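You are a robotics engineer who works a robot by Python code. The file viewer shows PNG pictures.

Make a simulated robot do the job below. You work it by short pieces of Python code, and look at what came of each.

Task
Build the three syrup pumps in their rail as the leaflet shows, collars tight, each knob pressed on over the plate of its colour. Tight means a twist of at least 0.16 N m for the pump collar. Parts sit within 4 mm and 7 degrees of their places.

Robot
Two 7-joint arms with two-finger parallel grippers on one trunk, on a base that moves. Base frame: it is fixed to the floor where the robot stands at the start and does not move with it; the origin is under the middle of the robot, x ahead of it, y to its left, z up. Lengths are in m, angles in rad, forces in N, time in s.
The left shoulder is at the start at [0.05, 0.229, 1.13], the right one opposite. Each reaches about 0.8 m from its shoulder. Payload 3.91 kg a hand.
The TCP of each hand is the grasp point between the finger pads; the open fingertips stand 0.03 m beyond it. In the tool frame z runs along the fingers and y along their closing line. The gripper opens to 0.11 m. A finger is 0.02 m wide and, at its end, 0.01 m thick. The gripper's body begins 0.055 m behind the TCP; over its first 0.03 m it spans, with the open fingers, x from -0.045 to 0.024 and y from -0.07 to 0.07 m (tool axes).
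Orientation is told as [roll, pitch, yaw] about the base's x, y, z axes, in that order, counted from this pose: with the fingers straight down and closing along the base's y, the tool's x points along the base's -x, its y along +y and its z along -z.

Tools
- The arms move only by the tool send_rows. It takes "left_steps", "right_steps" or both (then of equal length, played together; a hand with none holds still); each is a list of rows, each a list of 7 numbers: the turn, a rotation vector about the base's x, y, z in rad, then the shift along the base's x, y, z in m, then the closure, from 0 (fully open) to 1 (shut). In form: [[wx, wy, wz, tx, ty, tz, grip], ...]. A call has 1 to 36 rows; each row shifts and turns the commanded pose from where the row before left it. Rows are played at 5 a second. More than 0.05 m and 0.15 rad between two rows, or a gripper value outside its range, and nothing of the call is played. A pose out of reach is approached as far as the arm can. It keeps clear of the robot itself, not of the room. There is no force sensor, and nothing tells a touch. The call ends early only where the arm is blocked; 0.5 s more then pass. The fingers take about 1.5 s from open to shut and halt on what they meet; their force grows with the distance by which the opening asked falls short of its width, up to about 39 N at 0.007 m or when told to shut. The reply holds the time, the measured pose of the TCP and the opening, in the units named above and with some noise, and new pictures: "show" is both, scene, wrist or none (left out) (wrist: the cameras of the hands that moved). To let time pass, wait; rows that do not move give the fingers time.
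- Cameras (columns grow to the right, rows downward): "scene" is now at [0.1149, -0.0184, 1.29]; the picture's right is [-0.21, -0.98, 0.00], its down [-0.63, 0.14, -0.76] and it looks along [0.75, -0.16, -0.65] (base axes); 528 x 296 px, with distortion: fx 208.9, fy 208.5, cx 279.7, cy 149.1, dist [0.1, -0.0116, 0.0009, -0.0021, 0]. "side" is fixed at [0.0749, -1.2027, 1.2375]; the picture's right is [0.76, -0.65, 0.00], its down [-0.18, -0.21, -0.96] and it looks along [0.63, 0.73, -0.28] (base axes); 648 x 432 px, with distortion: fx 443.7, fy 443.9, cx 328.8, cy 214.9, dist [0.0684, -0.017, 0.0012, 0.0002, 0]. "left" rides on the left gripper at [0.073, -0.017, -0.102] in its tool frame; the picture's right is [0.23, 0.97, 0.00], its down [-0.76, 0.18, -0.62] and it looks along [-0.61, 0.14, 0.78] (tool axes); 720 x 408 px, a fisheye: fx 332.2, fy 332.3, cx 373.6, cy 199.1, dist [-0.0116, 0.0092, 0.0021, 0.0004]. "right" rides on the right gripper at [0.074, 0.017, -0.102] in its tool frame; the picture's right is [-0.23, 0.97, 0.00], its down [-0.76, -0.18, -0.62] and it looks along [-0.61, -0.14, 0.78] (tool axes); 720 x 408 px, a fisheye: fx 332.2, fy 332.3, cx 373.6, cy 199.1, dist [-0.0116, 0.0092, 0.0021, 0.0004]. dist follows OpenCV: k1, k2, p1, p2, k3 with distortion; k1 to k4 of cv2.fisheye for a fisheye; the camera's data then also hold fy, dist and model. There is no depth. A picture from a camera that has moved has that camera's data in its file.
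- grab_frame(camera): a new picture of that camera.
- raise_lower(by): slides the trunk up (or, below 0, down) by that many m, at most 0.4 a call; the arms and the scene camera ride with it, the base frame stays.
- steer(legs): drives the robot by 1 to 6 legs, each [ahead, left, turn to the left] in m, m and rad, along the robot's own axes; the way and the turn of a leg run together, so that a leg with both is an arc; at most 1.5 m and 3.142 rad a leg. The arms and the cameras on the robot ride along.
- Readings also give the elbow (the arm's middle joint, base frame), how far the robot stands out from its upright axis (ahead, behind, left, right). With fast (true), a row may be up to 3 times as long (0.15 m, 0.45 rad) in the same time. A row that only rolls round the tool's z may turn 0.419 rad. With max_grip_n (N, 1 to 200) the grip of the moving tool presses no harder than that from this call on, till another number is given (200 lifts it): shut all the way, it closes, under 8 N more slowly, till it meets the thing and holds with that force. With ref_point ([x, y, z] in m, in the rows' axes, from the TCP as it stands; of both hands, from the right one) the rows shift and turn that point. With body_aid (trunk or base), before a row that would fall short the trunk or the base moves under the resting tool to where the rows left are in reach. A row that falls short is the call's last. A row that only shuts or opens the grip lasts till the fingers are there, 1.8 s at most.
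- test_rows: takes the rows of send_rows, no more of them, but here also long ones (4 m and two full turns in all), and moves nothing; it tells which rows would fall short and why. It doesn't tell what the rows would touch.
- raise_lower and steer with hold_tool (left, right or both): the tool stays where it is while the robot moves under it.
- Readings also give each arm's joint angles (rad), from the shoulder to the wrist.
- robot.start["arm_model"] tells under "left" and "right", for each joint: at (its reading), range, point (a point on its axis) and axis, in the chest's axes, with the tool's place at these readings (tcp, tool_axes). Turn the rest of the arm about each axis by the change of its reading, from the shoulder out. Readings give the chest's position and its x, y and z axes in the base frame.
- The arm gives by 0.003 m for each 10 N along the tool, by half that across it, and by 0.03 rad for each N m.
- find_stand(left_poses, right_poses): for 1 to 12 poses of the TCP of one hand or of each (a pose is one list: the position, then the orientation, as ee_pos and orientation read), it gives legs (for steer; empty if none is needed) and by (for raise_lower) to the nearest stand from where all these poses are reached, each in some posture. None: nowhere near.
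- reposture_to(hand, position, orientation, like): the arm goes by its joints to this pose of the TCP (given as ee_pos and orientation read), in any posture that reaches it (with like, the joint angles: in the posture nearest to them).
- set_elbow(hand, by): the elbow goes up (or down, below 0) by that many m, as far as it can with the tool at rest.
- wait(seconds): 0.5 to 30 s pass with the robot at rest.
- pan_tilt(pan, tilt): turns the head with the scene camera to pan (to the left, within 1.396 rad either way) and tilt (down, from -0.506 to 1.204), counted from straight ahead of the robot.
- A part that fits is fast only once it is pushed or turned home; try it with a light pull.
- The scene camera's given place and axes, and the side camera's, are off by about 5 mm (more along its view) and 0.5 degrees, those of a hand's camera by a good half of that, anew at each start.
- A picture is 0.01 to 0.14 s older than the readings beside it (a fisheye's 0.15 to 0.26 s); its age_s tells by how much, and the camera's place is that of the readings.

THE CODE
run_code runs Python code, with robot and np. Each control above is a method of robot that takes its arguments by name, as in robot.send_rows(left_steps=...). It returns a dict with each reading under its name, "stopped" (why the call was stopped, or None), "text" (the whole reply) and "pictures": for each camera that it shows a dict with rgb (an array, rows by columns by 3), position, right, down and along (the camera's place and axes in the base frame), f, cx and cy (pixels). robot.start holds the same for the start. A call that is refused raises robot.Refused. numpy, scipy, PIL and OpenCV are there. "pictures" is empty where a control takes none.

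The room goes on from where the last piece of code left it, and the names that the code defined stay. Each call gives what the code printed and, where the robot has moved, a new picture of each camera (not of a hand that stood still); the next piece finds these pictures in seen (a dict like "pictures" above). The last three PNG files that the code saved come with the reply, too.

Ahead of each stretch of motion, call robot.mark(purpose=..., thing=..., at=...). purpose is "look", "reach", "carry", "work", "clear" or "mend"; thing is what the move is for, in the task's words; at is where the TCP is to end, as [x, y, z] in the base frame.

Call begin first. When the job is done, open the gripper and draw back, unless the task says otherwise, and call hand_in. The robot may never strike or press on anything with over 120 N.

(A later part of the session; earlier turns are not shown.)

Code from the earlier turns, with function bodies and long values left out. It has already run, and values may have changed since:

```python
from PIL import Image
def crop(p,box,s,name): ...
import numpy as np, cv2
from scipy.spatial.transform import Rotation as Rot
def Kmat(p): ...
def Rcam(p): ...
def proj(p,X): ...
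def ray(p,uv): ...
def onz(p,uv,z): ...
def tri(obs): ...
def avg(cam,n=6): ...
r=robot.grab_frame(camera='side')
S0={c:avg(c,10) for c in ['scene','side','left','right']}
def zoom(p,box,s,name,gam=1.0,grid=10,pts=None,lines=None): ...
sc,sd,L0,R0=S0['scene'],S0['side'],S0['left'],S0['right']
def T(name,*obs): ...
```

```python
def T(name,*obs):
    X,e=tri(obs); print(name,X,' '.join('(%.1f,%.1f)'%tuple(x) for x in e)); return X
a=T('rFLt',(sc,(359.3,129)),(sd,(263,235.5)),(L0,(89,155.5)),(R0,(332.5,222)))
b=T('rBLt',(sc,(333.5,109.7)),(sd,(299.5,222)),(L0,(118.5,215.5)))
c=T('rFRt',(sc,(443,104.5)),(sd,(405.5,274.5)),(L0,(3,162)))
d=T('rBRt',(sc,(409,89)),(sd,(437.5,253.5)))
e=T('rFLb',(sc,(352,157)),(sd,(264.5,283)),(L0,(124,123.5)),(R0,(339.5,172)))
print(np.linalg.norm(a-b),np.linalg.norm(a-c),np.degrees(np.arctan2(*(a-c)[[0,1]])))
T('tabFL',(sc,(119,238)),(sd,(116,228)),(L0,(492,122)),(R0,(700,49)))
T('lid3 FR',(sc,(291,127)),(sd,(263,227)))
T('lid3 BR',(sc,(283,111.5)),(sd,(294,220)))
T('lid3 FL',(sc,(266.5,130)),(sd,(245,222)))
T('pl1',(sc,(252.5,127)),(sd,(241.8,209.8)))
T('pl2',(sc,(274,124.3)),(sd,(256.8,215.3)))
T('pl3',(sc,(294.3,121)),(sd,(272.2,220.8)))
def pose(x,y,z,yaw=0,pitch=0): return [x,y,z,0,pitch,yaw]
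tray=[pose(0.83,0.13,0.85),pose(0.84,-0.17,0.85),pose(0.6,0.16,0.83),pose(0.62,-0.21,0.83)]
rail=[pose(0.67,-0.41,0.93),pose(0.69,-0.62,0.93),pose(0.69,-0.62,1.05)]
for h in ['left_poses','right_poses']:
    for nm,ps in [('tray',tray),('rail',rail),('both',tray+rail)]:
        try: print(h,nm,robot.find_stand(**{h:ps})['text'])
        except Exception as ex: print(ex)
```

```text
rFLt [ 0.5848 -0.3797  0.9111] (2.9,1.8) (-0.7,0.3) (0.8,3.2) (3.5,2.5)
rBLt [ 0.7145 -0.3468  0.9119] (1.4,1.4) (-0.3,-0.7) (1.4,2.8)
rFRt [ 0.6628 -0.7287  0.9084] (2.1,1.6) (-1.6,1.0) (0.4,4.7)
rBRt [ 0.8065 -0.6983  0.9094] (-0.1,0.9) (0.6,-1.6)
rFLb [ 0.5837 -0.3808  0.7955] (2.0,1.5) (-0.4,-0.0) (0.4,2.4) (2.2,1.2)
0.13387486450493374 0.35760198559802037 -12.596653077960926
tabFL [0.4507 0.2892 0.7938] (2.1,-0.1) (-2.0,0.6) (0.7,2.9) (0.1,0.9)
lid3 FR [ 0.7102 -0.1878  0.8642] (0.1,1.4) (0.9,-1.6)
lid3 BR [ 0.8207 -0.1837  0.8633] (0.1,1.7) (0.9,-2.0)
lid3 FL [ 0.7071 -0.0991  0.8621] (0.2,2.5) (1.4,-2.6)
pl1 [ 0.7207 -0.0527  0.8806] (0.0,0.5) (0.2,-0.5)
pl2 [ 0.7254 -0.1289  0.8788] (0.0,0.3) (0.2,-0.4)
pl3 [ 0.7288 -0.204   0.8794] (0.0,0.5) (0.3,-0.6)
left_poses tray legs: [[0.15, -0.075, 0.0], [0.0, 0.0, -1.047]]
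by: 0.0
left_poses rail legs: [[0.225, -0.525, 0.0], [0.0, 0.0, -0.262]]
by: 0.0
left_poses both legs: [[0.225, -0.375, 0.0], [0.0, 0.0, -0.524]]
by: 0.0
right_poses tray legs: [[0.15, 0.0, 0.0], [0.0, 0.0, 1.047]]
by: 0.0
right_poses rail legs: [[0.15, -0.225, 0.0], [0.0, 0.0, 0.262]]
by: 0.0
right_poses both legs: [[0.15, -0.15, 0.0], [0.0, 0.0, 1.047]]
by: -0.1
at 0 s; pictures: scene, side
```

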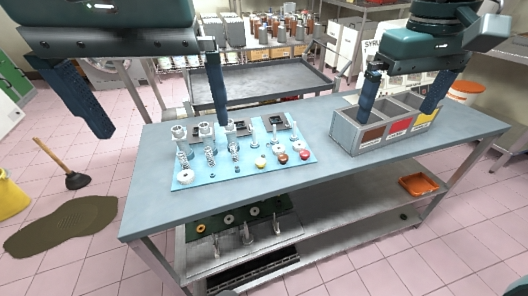

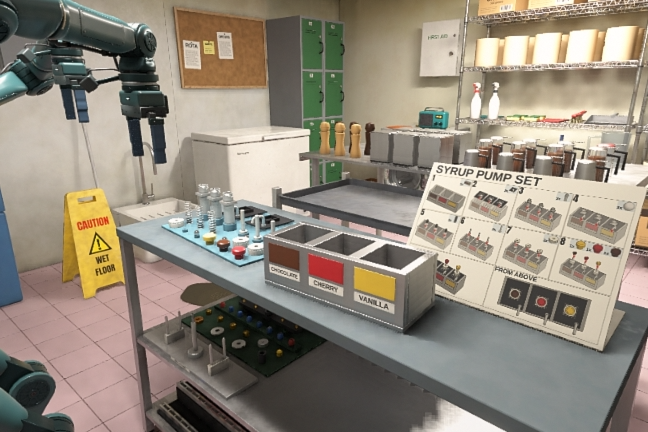

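```python
zoom(sc,(120,200,528,296),3.5,'a.png',grid=20,gam=0.6)
zoom(sd,(0,250,330,432),4,'b.png',grid=20,gam=0.6)
AM=robot.start['arm_model']
def fk(h,q,full=False):
    m=AM[h]; R=np.eye(3); t=np.zeros(3); pts=[]; axs=[]
    for i in range(7):
        a=np.array(m['axis'][i]); a=a/np.linalg.norm(a); p=np.array(m['point'][i])
        pts.append(R@p+t); axs.append(R@a)
        Ri=Rot.from_rotvec(a*(q[i]-m['at'][i])).as_matrix()
        t=R@(p-Ri@p)+t; R=R@Ri
    P=R@np.array(m['tcp'])+t; Rt=R@np.array(m['tool_axes']).T
    return (P,Rt,np.array(pts),np.array(axs)) if full else (P,Rt)
R00=np.diag([-1.,1,-1])
def Rori(o): return Rot.from_euler('xyz',o).as_matrix()@R00
def ori(R): return Rot.from_matrix(R@R00).as_euler('xyz')
def Rz(a): return Rot.from_euler('z',a).as_matrix()
print(fk('left',np.zeros(7),True))
for uv in [(119,238),(200,214),(300,187),(400,158.5),(511,127)]: print(onz(sc,uv,0.795))
for uv in [(116,228),(300,325),(527,432)]: print(onz(sd,uv,0.795))
T('lid2 FR',(sc,(252,133)),(sd,(262,228)))
T('lid2 BR',(sc,(248.5,117.5)),(sd,(294,220)))
```

```text
(array([ 0.0498,  0.2289, -0.7999]), array([[-1.    ,  0.0002, -0.    ],
       [ 0.0002,  1.    , -0.0001],
       [ 0.    , -0.0001, -1.    ]]), array([[ 0.05  ,  0.1646,  0.    ],
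       [ 0.05  ,  0.229 ,  0.    ],
       [ 0.05  ,  0.229 , -0.093 ],
       [ 0.07  ,  0.229 , -0.3099],
       [ 0.0499,  0.229 , -0.4059],
       [ 0.0499,  0.2289, -0.6099],
       [ 0.0498,  0.2289, -0.6649]]), array([[ 0.    , -1.    ,  0.    ],
       [ 1.    ,  0.    , -0.0001],
       [ 0.0001, -0.    ,  1.    ],
       [-0.0001, -1.    ,  0.    ],
       [ 0.0001,  0.    ,  1.    ],
       [-0.0001, -1.    ,  0.0001],
       [ 0.    ,  0.0001,  1.    ]]))
[0.4508 0.293  0.795 ]
[0.4717 0.1195 0.795 ]
[ 0.5011 -0.1638  0.795 ]
[ 0.5531 -0.5304  0.795 ]
[ 0.6304 -1.0335  0.795 ]
[0.4562 0.2875 0.795 ]
[ 0.533  -0.5862  0.795 ]
[ 0.5986 -0.9961  0.795 ]
lid2 FR [ 0.7885 -0.0522  0.8081] (0.0,0.3) (0.2,-0.3)
lid2 BR [ 0.913  -0.0508  0.8068] (-0.0,-0.4) (-0.2,0.5)
at 0 s; pictures: a.png, b.png
```

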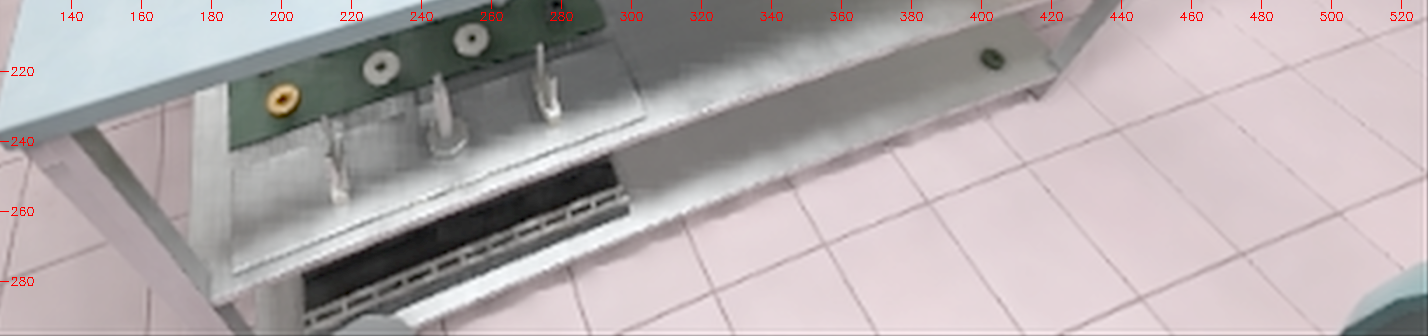

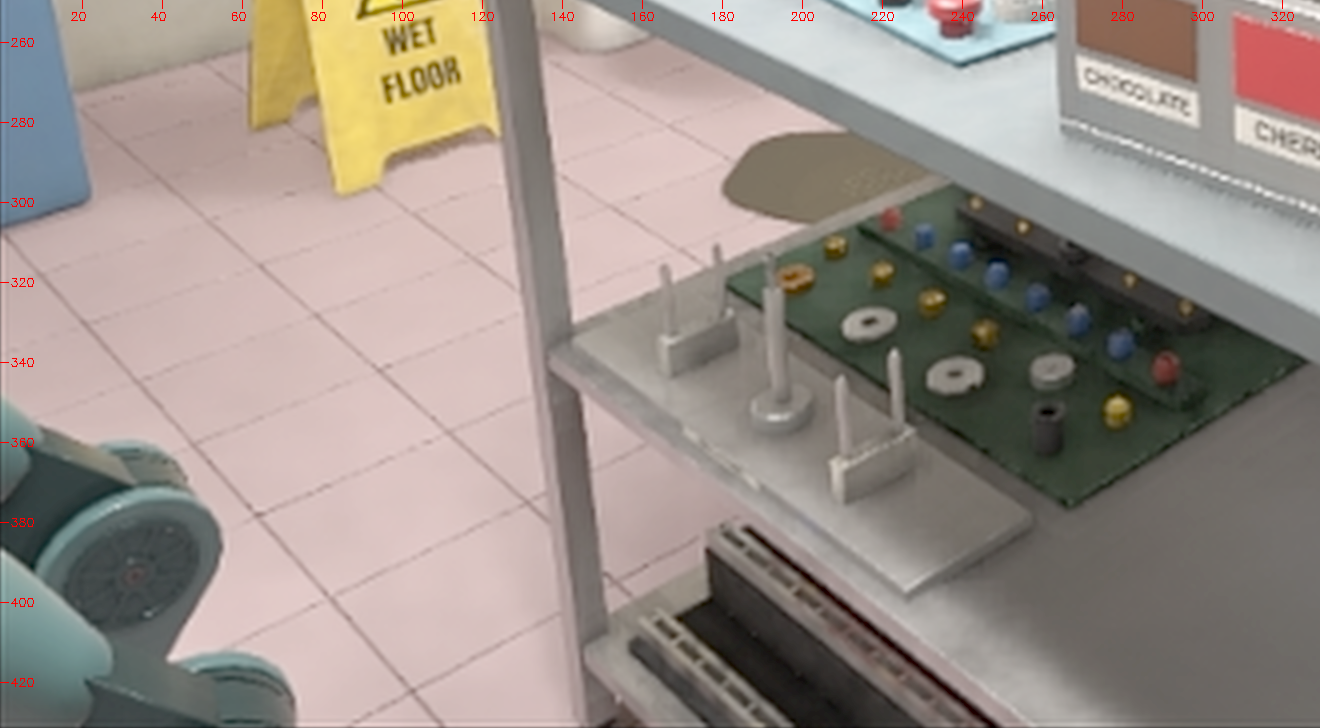

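```python
robot.mark(purpose='look',thing='room between the base and the table',at=[0.347,0.062,1.176])
r=robot.pan_tilt(pan=-0.211,tilt=1.2); print(r['text'])
sc1=avg('scene',4)
zoom(sc1,(0,0,528,296),2.6,'a.png',grid=20)
```

```text
t: 1.3
left_ee_pos: [0.3468, 0.0618, 1.176]
left_orientation: [-0.003, 0.0, 0.002]
left_width: 0.1104
left_joint angles: [1.972, 0.415, -1.246, 1.78, 2.065, -1.937, 1.522]
left_elbow: [0.3144, 0.3371, 1.2483]
right_ee_pos: [0.3873, -0.285, 1.1212]
right_orientation: [0.001, 0.0, 0.0]
right_width: 0.11
right_joint angles: [-0.349, 2.295, 0.606, 1.906, -0.89, 1.478, -2.492]
right_elbow: [0.1375, -0.452, 1.3264]
trunk travel left (down, up): [-0.35, 0.153]
robot x, y, heading: [0.0021, 0.0001, 0.003]
stands out: [0.435, 0.295, 0.4, 0.529]
chest position: [0.0006, 0.0006, 1.1308]
chest axes: [[1.0, 0.0, 0.0], [0.0, 1.0, 0.0], [0.0, 0.0, 1.0]]
head pan, tilt: [-0.211, 1.199]
at 1 s; pictures: scene, side, a.png
```

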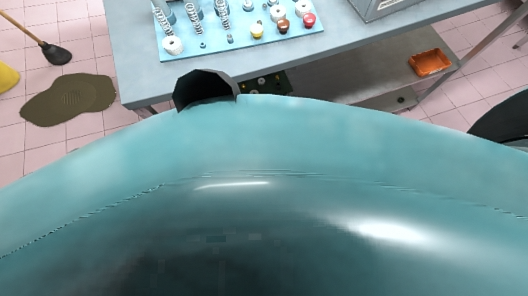

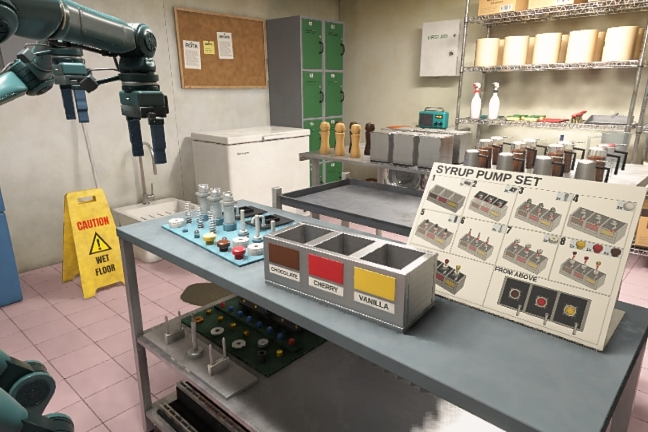

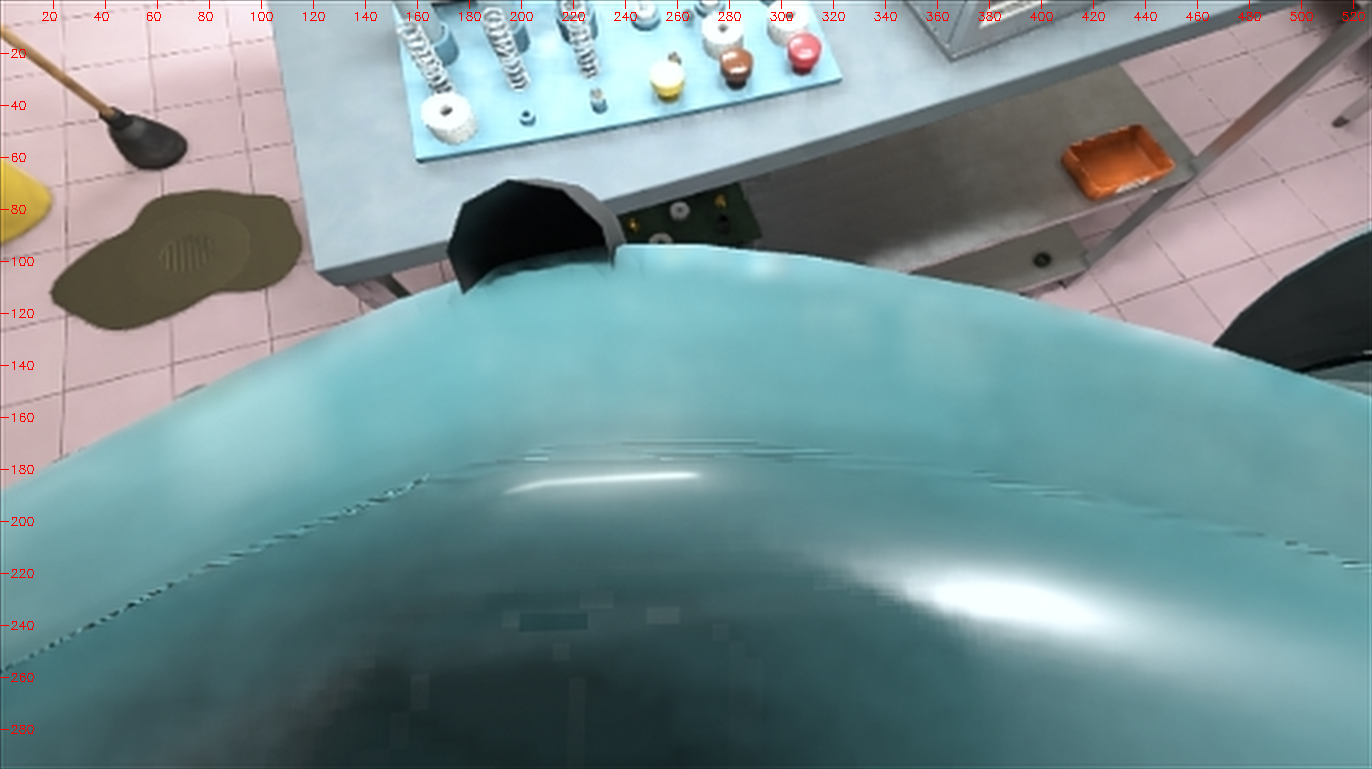

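```python
for nm,p in [('L',L0),('R',R0)]:
    for z in [0.1,0.25]:
        print(nm,z,[tuple(np.round(onz(p,(u,0),z)[:2],2).tolist()) for u in range(100,700,70)])
T('shelf1 FL',(sc,(181,286)),(sd,(137,338)))
T('shelf2 FL',(sd,(146,412)),(L0,(421,37)))
print(onz(sc,(421,221),0.15),onz(sc,(300,271),0.15),onz(sc,(416,228),0.0))
# ortho view at low heights
def ortho(p,z,x0,x1,y0,y1,res):
    xs=np.arange(x1,x0,-res); ys=np.arange(y1,y0,-res)
    X,Y=np.meshgrid(xs,ys,indexing='ij'); uv=proj(p,np.c_[X.ravel(),Y.ravel(),np.full(X.size,z)]).astype(np.float32)
    return cv2.remap(p['rgb'],uv[:,0].reshape(X.shape),uv[:,1].reshape(X.shape),cv2.INTER_CUBIC)
zoom(R0,(0,0,720,200),2,'a.png',grid=40)
zoom(L0,(0,0,720,200),2,'b.png',grid=40)
```

```text
L 0.1 [(0.43, -1.07), (0.44, -0.7), (0.43, -0.4), (0.4, -0.15), (0.35, 0.08), (0.29, 0.31), (0.19, 0.56), (0.06, 0.83), (-0.12, 1.18)]
L 0.25 [(0.41, -0.93), (0.42, -0.6), (0.41, -0.35), (0.38, -0.12), (0.34, 0.08), (0.29, 0.28), (0.2, 0.49), (0.09, 0.73), (-0.07, 1.04)]
R 0.1 [(-0.03, -1.28), (0.14, -0.97), (0.26, -0.71), (0.34, -0.48), (0.4, -0.27), (0.44, -0.04), (0.46, 0.2), (0.47, 0.5), (0.46, 0.87)]
R 0.25 [(0.02, -1.15), (0.16, -0.87), (0.26, -0.65), (0.34, -0.45), (0.39, -0.27), (0.42, -0.07), (0.44, 0.14), (0.45, 0.4), (0.44, 0.72)]
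shelf1 FL [0.4712 0.2675 0.3999] (0.0,-0.0) (-0.0,0.0)
shelf2 FL [0.4559 0.2489 0.1161] (-3.4,1.5) (-1.4,2.8)
[ 0.6271 -0.9692  0.15  ] [ 0.5051 -0.2047  0.15  ] [ 0.6572 -1.0286  0.    ]
at 1 s; pictures: a.png, b.png
```

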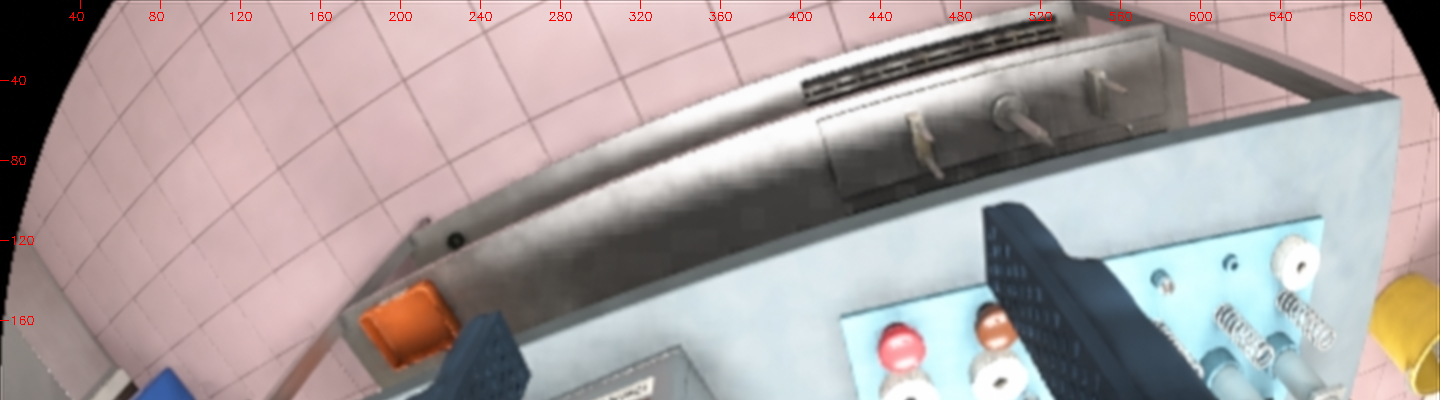

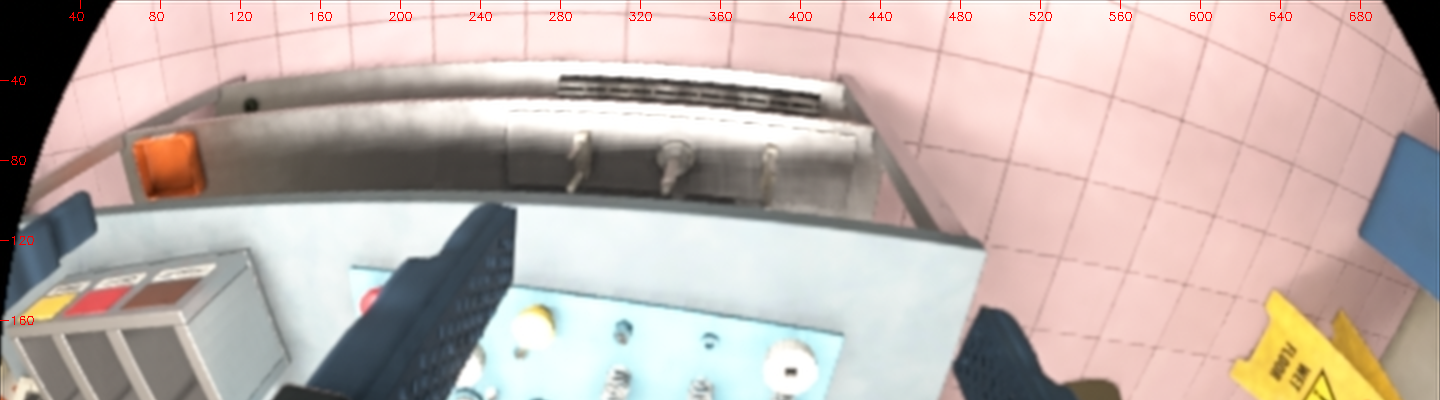

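```python
RNG=np.array(AM['left']['range'])
def ik(h,P,R,q0,it=80,null=True):
    q=np.array(q0,float); mid=RNG.mean(1); half=(RNG[:,1]-RNG[:,0])/2
    for k in range(it):
        p,Rt,pts,axs=fk(h,q,True)
        e=np.r_[P-p,0.3*Rot.from_matrix(R@Rt.T).as_rotvec()]
        J=np.r_[np.cross(axs,p-pts).T,0.3*axs.T]
        Jp=J.T@np.linalg.inv(J@J.T+1e-4*np.eye(6))
        dq=Jp@e
        if null and k<it-8:
            g=-((q-mid)/half)**7/half; g[3]=0
            dq+=0.3*(np.eye(7)-np.linalg.pinv(J)@J)@g
        n=np.abs(dq).max()
        if n>0.3: dq*=0.3/n
        q=np.clip(q+dq,RNG[:,0],RNG[:,1])
        if n<1e-4: break
    return q,np.linalg.norm(e)
def tochest(P,R,bx,by,hd,cz): return Rz(-hd)@(np.array(P)-[bx,by,cz]),Rz(-hd)@R
tg=dict(lid1=(0.84,0.14,0.845,3),lid3=(0.86,-0.15,0.845,3),cyl1=(0.705,0.173,0.93,3),cyl1up=(0.705,0.173,1.05,3),col1=(0.596,0.159,0.835,3),ballA=(0.596,0.011,0.835,3),red=(0.615,-0.215,0.84,3),redup=(0.615,-0.215,1.0,3),w1=(0.664,-0.425,0.94,13),w1up=(0.664,-0.425,1.07,13),w3=(0.714,-0.65,0.94,13),w3up=(0.714,-0.65,1.07,13))
qs=np.array(AM['left']['at'])
for hd in [-84,-65,-45]:
    h=np.radians(hd); sh=np.array([0.385,-0.2]); b=sh-Rz(h)[:2,:2]@[0.05,0.229]
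    print('heading',hd,'base',b,'edge dist',(0.452+0.112*(0.29-b[1])-b[0])*0.994)
    q=qs.copy()
    for n in ['w1up','w1','w3','w3up','redup','red','lid3','lid1','cyl1up','cyl1','col1','ballA']:
        x,y,z,yw=tg[n]
        P,R=tochest([x,y,z],Rori([0,0,np.radians(yw)]),b[0],b[1],h,1.17)
        q,e=ik('left',P,R,q); el=Rz(h)@fk('left',q,True)[2][3]+[b[0],b[1],1.17]
        print('  %7s'%n,np.round(q,2),'err %.4f'%e,'marg %.2f'%np.min(np.minimum(q-RNG[:,0],RNG[:,1]-q)),np.round(el,2))
```

```text
heading -84 base [ 0.152  -0.1742] edge dist 0.3498517792508565
     w1up [ 1.23  1.76 -0.98  1.97  1.73 -1.78  1.94] err 0.0000 marg 0.23 [ 0.69 -0.13  1.19]
       w1 [ 0.98  1.78 -1.2   2.01  1.59 -1.33  1.94] err 0.0000 marg 0.50 [ 0.69 -0.13  1.2 ]
       w3 [ 1.38  0.99 -1.37  0.96  1.46 -1.55  1.66] err 0.0000 marg 0.46 [ 0.65 -0.36  1.14]
     w3up [ 1.86  0.96 -1.77  0.92  1.68 -1.7   1.64] err 0.0000 marg 0.31 [ 0.65 -0.36  1.22]
    redup [ 1.52  2.57 -1.47  2.5   1.66 -1.58  1.41] err 0.0176 marg 0.00 [0.54 0.07 1.19]
      red [ 0.76  2.19 -1.85  2.36  1.12 -0.59  1.86] err 0.0000 marg 0.15 [ 0.64 -0.06  1.28]
     lid3 [ 1.1   2.08 -1.97  1.38  2.06 -0.86  0.58] err 0.0000 marg 0.49 [ 0.65 -0.05  1.22]
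     lid1 [ 1.69  2.45 -2.08  0.73  1.84 -1.22 -0.22] err 0.0000 marg 0.12 [0.57 0.05 1.13]
   cyl1up [ 0.65  2.57 -2.38  1.39  2.86 -1.02 -0.67] err 0.0783 marg 0.00 [ 0.55 -0.02  1.36]
     cyl1 [ 0.9   2.57 -2.49  1.39  2.81 -0.78 -0.6 ] err 0.0230 marg 0.00 [0.54 0.03 1.31]
     col1 [ 1.03  2.57 -2.57  1.71  2.72 -0.39 -0.65] err 0.1253 marg 0.00 [0.54 0.04 1.29]
    ballA [ 0.79  2.47 -2.54  2.13  2.11 -0.06  0.28] err 0.0000 marg 0.03 [0.57 0.   1.32]
heading -65 base [ 0.1563 -0.2515] edge dist 0.35418146957281915
     w1up [ 1.95  1.4  -1.68  1.97  1.73 -1.78  1.94] err 0.0000 marg 0.22 [ 0.69 -0.13  1.19]
       w1 [ 1.51  1.43 -1.64  2.01  1.51 -1.46  1.94] err 0.0000 marg 0.50 [ 0.69 -0.13  1.16]
       w3 [ 1.53  0.67 -1.64  0.96  1.6  -1.48  1.66] err 0.0000 marg 0.53 [ 0.65 -0.36  1.16]
     w3up [ 1.83  0.63 -1.79  0.92  1.78 -1.65  1.63] err 0.0000 marg 0.36 [ 0.64 -0.36  1.23]
    redup [ 1.32  2.3  -1.35  2.5   1.7  -1.45  1.39] err 0.0000 marg 0.02 [0.53 0.07 1.22]
      red [ 0.89  2.   -1.73  2.36  1.15 -0.83  1.69] err 0.0000 marg 0.15 [0.61 0.   1.24]
     lid3 [ 0.9   1.82 -1.6   1.38  1.91 -0.95  0.63] err 0.0000 marg 0.75 [ 0.64 -0.03  1.2 ]
     lid1 [ 1.87  2.16 -2.05  0.73  1.63 -1.3  -0.21] err 0.0000 marg 0.41 [0.57 0.05 1.12]
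   cyl1up [ 1.47  2.57 -1.41  1.4   1.64 -1.7  -0.09] err 0.0691 marg 0.00 [0.45 0.1  1.2 ]
     cyl1 [ 0.98  2.49 -2.09  1.39  2.36 -0.91 -0.33] err 0.0000 marg 0.08 [0.48 0.07 1.29]
     col1 [ 1.02  2.51 -2.45  1.66  2.42 -0.48 -0.44] err 0.0000 marg 0.05 [0.47 0.08 1.28]
    ballA [ 0.55  2.27 -2.18  2.13  2.01 -0.07  0.37] err 0.0000 marg 0.29 [0.56 0.   1.32]
heading -45 base [ 0.1877 -0.3266] edge dist 0.331338835488073
     w1up [ 2.01  1.06 -1.81  1.97  1.83 -1.63  1.91] err 0.0000 marg 0.38 [ 0.68 -0.13  1.24]
       w1 [ 1.6   1.08 -1.74  2.01  1.52 -1.44  1.94] err 0.0000 marg 0.50 [ 0.69 -0.13  1.17]
       w3 [ 1.55  0.32 -1.68  0.96  1.62 -1.46  1.66] err 0.0000 marg 0.54 [ 0.65 -0.36  1.16]
     w3up [ 1.82  0.29 -1.77  0.92  1.84 -1.62  1.62] err 0.0000 marg 0.39 [ 0.64 -0.36  1.24]
    redup [ 1.38  1.94 -1.32  2.5   1.67 -1.56  1.4 ] err 0.0000 marg 0.02 [0.53 0.07 1.19]
      red [ 0.92  1.74 -1.6   2.36  1.13 -1.04  1.57] err 0.0000 marg 0.15 [0.58 0.04 1.19]
     lid3 [ 0.96  1.52 -1.38  1.38  1.62 -1.16  0.68] err 0.0000 marg 0.84 [ 0.63 -0.    1.15]
     lid1 [ 0.9   1.66 -1.84  0.73  2.4  -1.05 -0.33] err 0.0000 marg 0.47 [0.6  0.03 1.17]
   cyl1up [ 1.11  2.37 -1.42  1.38  1.93 -1.46 -0.15] err 0.0000 marg 0.19 [0.42 0.09 1.27]
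     cyl1 [ 1.2   2.28 -1.77  1.39  1.92 -1.16 -0.15] err 0.0000 marg 0.29 [0.44 0.1  1.23]
     col1 [ 0.98  2.31 -2.16  1.66  2.15 -0.58 -0.26] err 0.0000 marg 0.26 [0.44 0.09 1.27]
    ballA [ 0.21  2.16 -1.68  2.13  1.77 -0.13  0.57] err 0.0000 marg 0.39 [0.55 0.01 1.32]
at 1 s; pictures: none, as the robot has not moved
```

```python
LOG=[]
ST={'r':robot.start}
def upd(r):
    if 'left_ee_pos' in r: ST['r']=r
    return r
def cur(h='left'):
    r=ST['r']; return np.array(r[h+'_ee_pos'],float),Rori(r[h+'_orientation'])
GR={'left':0.0,'right':0.0}
def g_of(w): return float(np.clip(1-w/0.11,0,1))
def Ry(yaw,pitch=0,roll=0): return Rz(np.radians(yaw))@Rori([np.radians(roll),np.radians(pitch),0])
def plan(h,wps,p0=None,R0=None,vmax=0.045,wmax=0.13,acc=0.014):
    """wps: list of dict(p,R,w(width),v(speed cap on the segment, m/row),b(blend radius)) -> rows"""
    if p0 is None: p0,R0=cur(h)
    P=[np.array(p0,float)];Rs=[R0];G=[GR[h]];V=[];B=[0]
    for w in wps:
        P.append(np.array(w['p'],float) if w.get('p') is not None else P[-1]); Rs.append(w['R'] if w.get('R') is not None else Rs[-1])
        G.append(g_of(w['w']) if w.get('w') is not None else G[-1]); V.append(w.get('v',vmax)); B.append(w.get('b',0.03))
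    n=len(V); rv=[Rot.from_matrix(Rs[i+1]@Rs[i].T).as_rotvec() for i in range(n)]
    Ls=[max(np.linalg.norm(P[i+1]-P[i]),np.linalg.norm(rv[i])*vmax/wmax,1e-5) for i in range(n)]
    S=np.r_[0,np.cumsum(Ls)]; ss=np.linspace(0,S[-1],max(int(S[-1]/0.0005),20))
    def lin(s):
        i=min(max(np.searchsorted(S,s,'right')-1,0),n-1); t=(s-S[i])/Ls[i]; return i,t
    pos=[];vl=[]
    for s in ss:
        i,t=lin(s); p=P[i]+(P[i+1]-P[i])*t
        for k in (i,i+1):
            if 0<k<n:
                b=min(B[k],Ls[k-1]*0.95 if k==1 else Ls[k-1]*0.5,Ls[k]*0.95 if k==n-1 else Ls[k]*0.5)
                if b>0 and abs(s-S[k])<b:
                    u=(s-S[k]+b)/(2*b); A=P[k]-(P[k]-P[k-1])*b/Ls[k-1]; C=P[k]+(P[k+1]-P[k])*b/Ls[k]
                    p=(1-u)**2*A+2*u*(1-u)*P[k]+u*u*C
        pos.append(p); vl.append(V[i])
    pos=np.array(pos); v=np.array(vl); ds=ss[1]-ss[0]; v[0]=min(v[0],0.004); v[-1]=min(v[-1],0.002)
    for i in range(1,len(v)): v[i]=min(v[i],np.sqrt(v[i-1]**2+2*acc*ds))
    for i in range(len(v)-2,-1,-1): v[i]=min(v[i],np.sqrt(v[i+1]**2+2*acc*ds))
    tt=np.r_[0,np.cumsum(ds*2/(v[1:]+v[:-1]))]; N=max(int(np.ceil(tt[-1])),1)
    sk=np.interp(np.linspace(0,tt[-1],N+1),tt,ss); rows=[]; pp,Rp=P[0],Rs[0]
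    for s in sk[1:]:
        i,t=lin(s); p=np.array([np.interp(s,ss,pos[:,j]) for j in range(3)]); R=Rot.from_rotvec(rv[i]*t).as_matrix()@Rs[i]
        rows.append([*Rot.from_matrix(R@Rp.T).as_rotvec(),*(p-pp),float(np.clip(G[i]+(G[i+1]-G[i])*t,0,1))]); pp,Rp=p,R
    return [[float(x) for x in r] for r in rows]
def status(h='left'):
    r=ST['r']; print('t %.1f'%r['t'],h,'pos',np.array(r[h+'_ee_pos']),'ori deg',np.round(np.degrees(r[h+'_orientation']),2),'w',r[h+'_width'],'q',r[h+'_joint angles'],'chest',r['chest position'],'stopped',r['stopped'])
def send(h,rows,**kw):
    for i in range(0,len(rows),36):
        r=upd(robot.send_rows(**{h+'_steps':rows[i:i+36]},**kw)); GR[h]=rows[i:i+36][-1][6]
        if r['stopped']: print(r['text']); break
    status(h); return r
def go(h,wps,test=True,kw={},**k):
    rows=plan(h,wps,**k)
    if test:
        t=robot.test_rows(**{h+'_steps':rows[:36]})['text']; print(len(rows),'rows;',t[:400])
    return send(h,rows,**kw)
rows=plan('left',[dict(p=[0.38,0.10,1.15],R=Ry(52))])
print(np.round(rows,3)); print(robot.test_rows(left_steps=rows))
```

```text
[[ 0.     0.     0.031  0.001  0.001 -0.001  0.   ]
 [ 0.     0.     0.069  0.003  0.003 -0.002  0.   ]
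 [ 0.     0.     0.108  0.004  0.005 -0.003  0.   ]
 [ 0.     0.     0.127  0.005  0.005 -0.004  0.   ]
 [ 0.     0.     0.127  0.005  0.005 -0.004  0.   ]
 [ 0.     0.     0.127  0.005  0.005 -0.004  0.   ]
 [ 0.     0.     0.127  0.005  0.005 -0.004  0.   ]
 [ 0.     0.     0.102  0.004  0.004 -0.003  0.   ]
 [ 0.     0.     0.064  0.002  0.003 -0.002  0.   ]
 [ 0.     0.     0.025  0.001  0.001 -0.001  0.   ]]
{'stopped': None, 'text': 'every row is in reach', 'every row is in reach': '', 'pictures': {}}
at 1 s; pictures: scene, side
```

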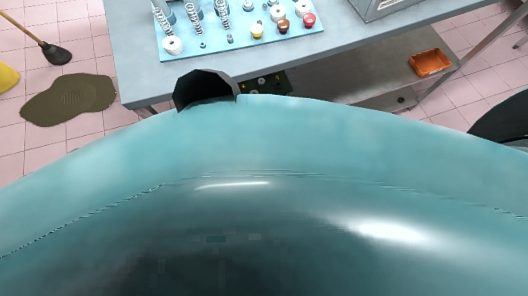

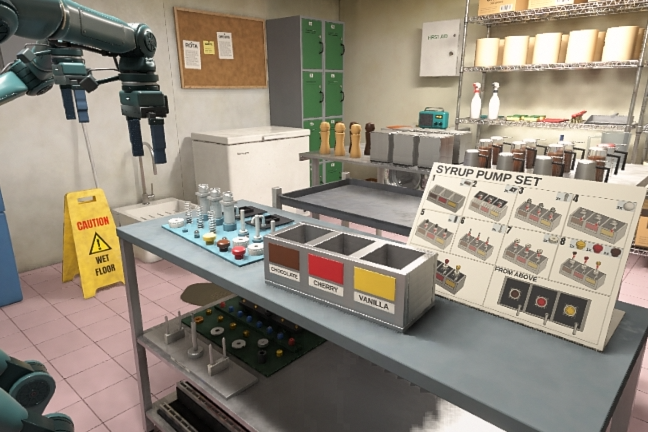

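```python
robot.mark(purpose='look',thing='base corner and table, turning the hand toward the lids',at=[0.37,0.09,1.15])
go('left',[dict(p=[0.37,0.09,1.15],R=Ry(54))])
L1=avg('left',4)
zoom(L1,(0,0,720,300),2,'a.png',grid=40)
print(L1['position'])
```

```text
11 rows; every row is in reach
t 3.9 left pos [0.3705 0.0893 1.1503] ori deg [ 0.29  0.23 54.09] w 0.1104 q [2.194, 0.538, -1.623, 1.806, 2.161, -1.703, 2.241] chest [-0.0, -0.0004, 1.1288] stopped None
[0.3419 0.0193 1.2528]
at 4 s; pictures: scene, left, side, a.png
```

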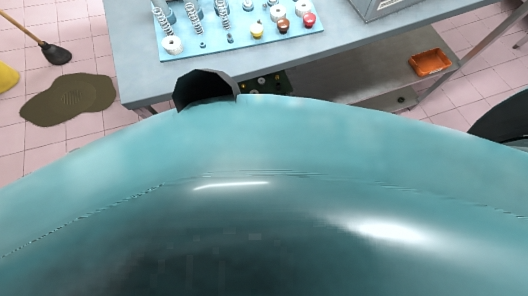

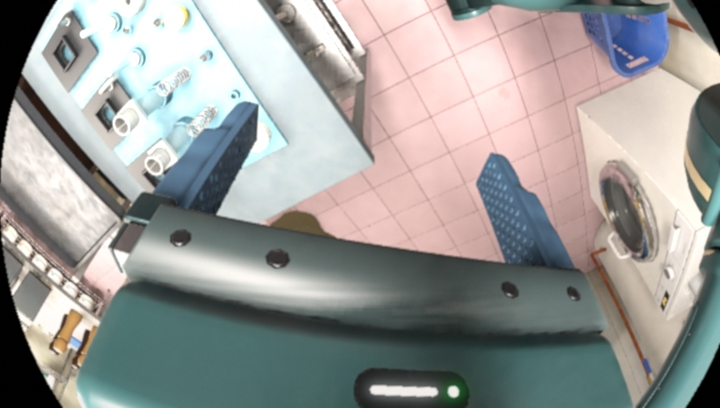

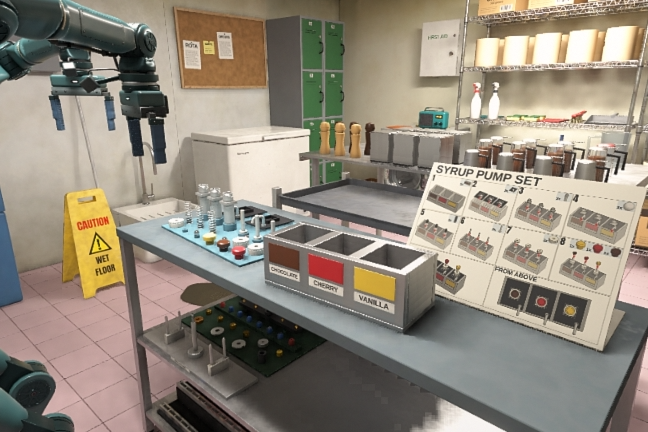

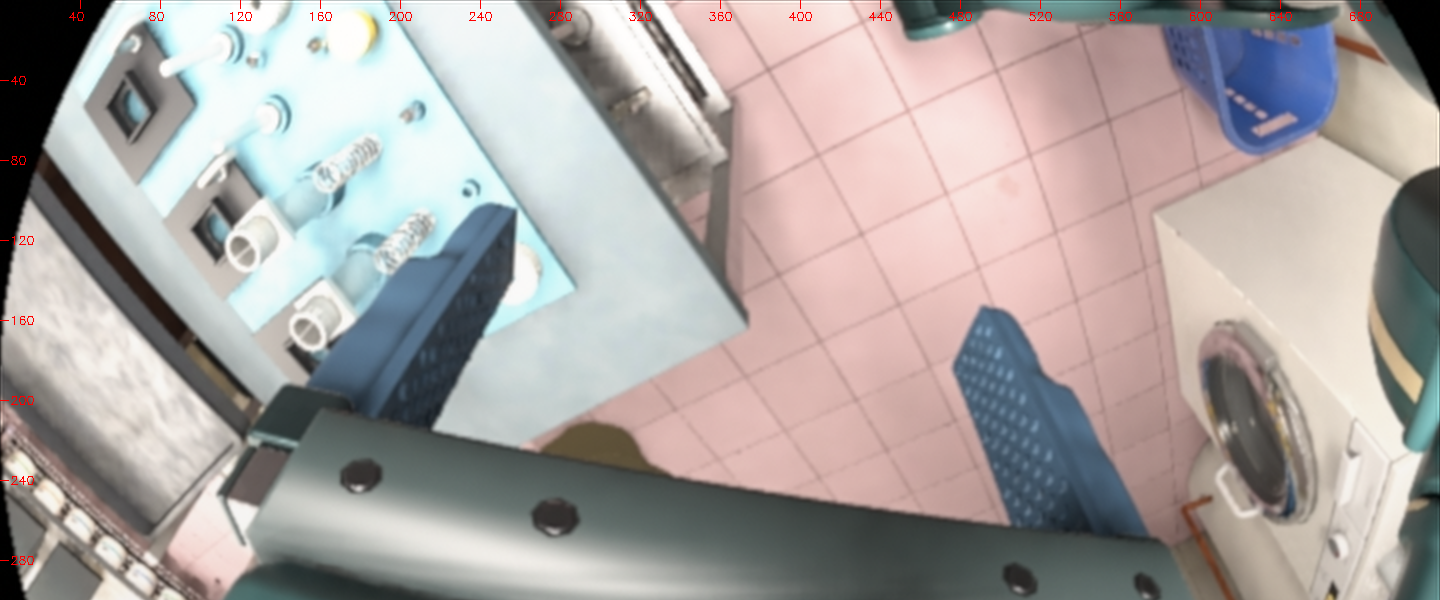

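```python
ims=[]
for z in [0.1,0.25]:
    im=ortho(L1,z,-0.3,0.6,-0.3,0.7,0.0015); im2=ortho(L0,z,-0.3,0.6,-0.3,0.7,0.0015)
    m=im.sum(2)<5; im[m]=im2[m]
    f=lambda x,y:(int((0.7-y)/0.0015),int((0.6-x)/0.0015))
    cv2.rectangle(im,f(0.295,0.295),f(-0.295,-0.295),(255,0,0),1); cv2.circle(im,f(0,0),int(0.295/0.0015),(255,255,0),1); ims.append(im)
Image.fromarray(np.hstack(ims)).save('a.png')
zoom(L1,(30,0,260,190),6,'b.png',grid=20,gam=1.5)
zoom(L1,(420,0,700,60),5,'c.png',grid=20,gam=0.7)
```

```text
at 4 s; pictures: a.png, b.png, c.png
```

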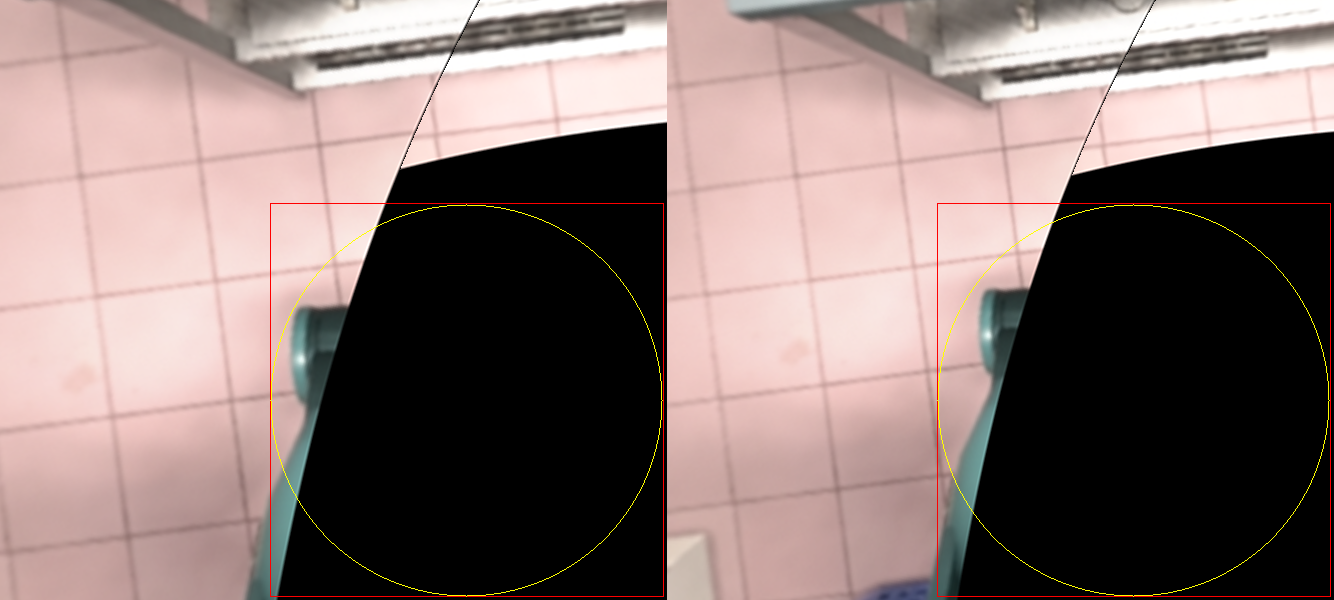

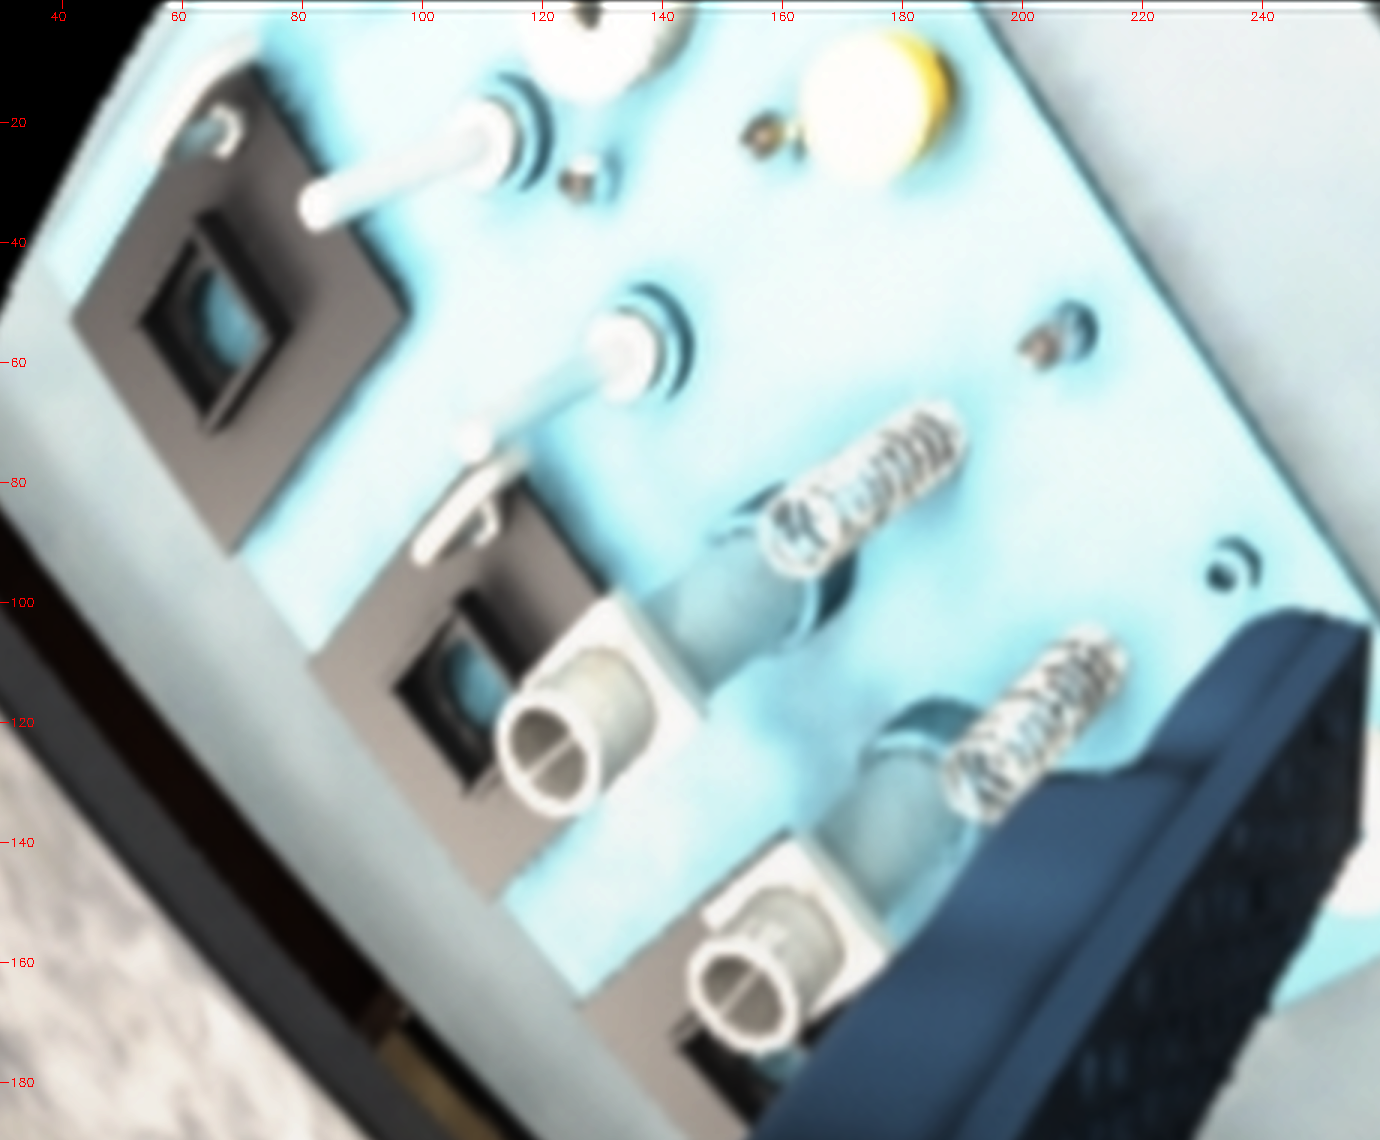

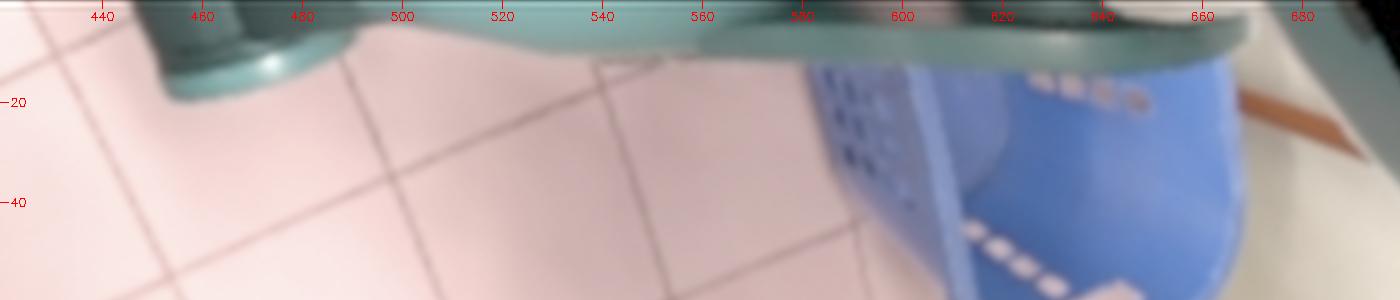

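```python
a=T('lid3 FL',(sc,(266.5,130.5)),(L1,(98,52)))
b=T('lid3 BL',(sc,(260,114.5)),(L1,(68.5,92)))
c=T('lid3 BR',(sc,(283,111.5)),(L1,(41.5,52.5)))
d=T('lid3 FR',(sc,(291,127)),(L1,(71,9)))
for uv in [(188.5,143),(186,124),(214,121),(214.5,140)]: print('lid1',onz(sc,uv,0.812))
for uv in [(266.5,130.5),(260,114.5),(283,111.5),(291,127)]: print('lid3',onz(sc,uv,0.812))
for uv in [(98,52),(68.5,92),(41.5,52.5),(71,9)]: print('lid3 L1',onz(L1,uv,0.812))
for uv in [(63,33.5),(78,54),(65,72),(53,53)]: print('rim3 L1',onz(L1,uv,0.825))
T('ballD',(sc,(267.5,144.3)),(L0,(245,196.5)),(R0,(515,200.3)),(L1,(126,30)))
T('ballC',(sc,(262.5,155.5)),(L0,(260,176)),(sd,(223.7,238.5)),(L1,(157,22.3)))
T('ballA',(sc,(236.6,167)),(L0,(310.7,168.5)),(R0,(583,142.7)),(sd,(196,231.5)),(L1,(203.3,58)))
```

```text
lid3 FL [ 0.7277 -0.101   0.8556] (-0.1,0.1) (-0.3,-0.1)
lid3 BL [ 0.8306 -0.0927  0.8624] (-0.1,0.1) (-0.2,-0.1)
lid3 BR [ 0.8541 -0.1901  0.85  ] (-0.2,0.2) (-0.7,-0.2)
lid3 FR [ 0.742  -0.1949  0.8467] (-0.3,0.3) (-1.0,-0.4)
lid1 [0.7694 0.1763 0.812 ]
lid1 [0.8999 0.1988 0.812 ]
lid1 [0.9015 0.0916 0.812 ]
lid1 [0.7688 0.0874 0.812 ]
lid3 [ 0.7897 -0.1099  0.812 ]
lid3 [ 0.9155 -0.1019  0.812 ]
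lid3 [ 0.9199 -0.2064  0.812 ]
lid3 [ 0.7932 -0.2107  0.812 ]
lid3 L1 [ 0.7696 -0.1137  0.812 ]
lid3 L1 [ 0.8933 -0.1066  0.812 ]
lid3 L1 [ 0.901  -0.2083  0.812 ]
lid3 L1 [ 0.7746 -0.2111  0.812 ]
rim3 L1 [ 0.8071 -0.1866  0.825 ]
rim3 L1 [ 0.8004 -0.1364  0.825 ]
rim3 L1 [ 0.8547 -0.1345  0.825 ]
rim3 L1 [ 0.8563 -0.1795  0.825 ]
ballD [ 0.6916 -0.1052  0.8132] (2.2,1.5) (1.7,2.9) (2.4,1.1) (0.3,-0.8)
ballC [ 0.6385 -0.0776  0.8124] (1.9,1.2) (1.0,3.3) (-1.1,0.2) (-0.6,1.5)
ballA [0.596  0.011  0.8189] (1.7,1.1) (0.5,2.2) (1.8,2.2) (-1.0,0.8) (-0.1,0.5)
at 4 s; pictures: none, as the robot has not moved
```

```python
def arcleg(dx,dy,th):
    if abs(th)<1e-6: return [dx,dy,0]
    V=np.array([[np.sin(th),-(1-np.cos(th))],[1-np.cos(th),np.sin(th)]])/th
    a=np.linalg.solve(V,[dx,dy]); return [float(a[0]),float(a[1]),float(th)]
leg=arcleg(0.176,-0.327,-np.radians(45)); print(leg)
robot.mark(purpose='reach',thing='pump lids (stand at tray and rail)',at=[0.505,-0.525,1.15])
r=upd(robot.steer(legs=[leg])); print(r['text'])
r=upd(robot.pan_tilt(pan=0.75,tilt=0.68)); print(r['text'])
```

```text
[0.2952710627339423, -0.24090040143373062, -0.7853981633974483]
t: 6.9
left_ee_pos: [0.5006, -0.5238, 1.1503]
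left_orientation: [0.005, 0.004, 0.158]
left_width: 0.1104
left_joint angles: [2.194, 0.536, -1.623, 1.808, 2.162, -1.703, 2.239]
left_elbow: [0.6301, -0.2551, 1.2918]
right_ee_pos: [0.2484, -0.8002, 1.12]
right_orientation: [0.0, 0.001, -0.783]
right_width: 0.11
right_joint angles: [-0.349, 2.295, 0.606, 1.904, -0.89, 1.48, -2.492]
right_elbow: [-0.046, -0.7427, 1.3241]
trunk travel left (down, up): [-0.349, 0.154]
robot x, y, heading: [0.1753, -0.3269, -0.787]
stands out: [0.435, 0.295, 0.427, 0.529]
chest position: [0.1759, -0.3259, 1.13]
chest axes: [[0.7089, -0.7053, -0.0002], [0.7053, 0.7089, 0.0003], [-0.0001, -0.0003, 1.0]]
head pan, tilt: [-0.211, 1.199]
t: 8.6
left_ee_pos: [0.5007, -0.5239, 1.1504]
left_orientation: [0.005, 0.004, 0.158]
left_width: 0.1104
left_joint angles: [2.194, 0.536, -1.623, 1.808, 2.162, -1.703, 2.239]
left_elbow: [0.6301, -0.2551, 1.2918]
right_ee_pos: [0.2484, -0.8003, 1.1202]
right_orientation: [0.0, 0.001, -0.783]
right_width: 0.11
right_joint angles: [-0.349, 2.295, 0.606, 1.904, -0.89, 1.48, -2.492]
right_elbow: [-0.0478, -0.7466, 1.3229]
trunk travel left (down, up): [-0.349, 0.154]
robot x, y, heading: [0.1753, -0.3273, -0.787]
stands out: [0.435, 0.295, 0.427, 0.529]
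chest position: [0.176, -0.326, 1.13]
chest axes: [[0.7088, -0.7054, 0.0], [0.7054, 0.7088, 0.0], [0.0, 0.0, 1.0]]
head pan, tilt: [0.75, 0.681]
at 9 s; pictures: scene, right, left, side
```

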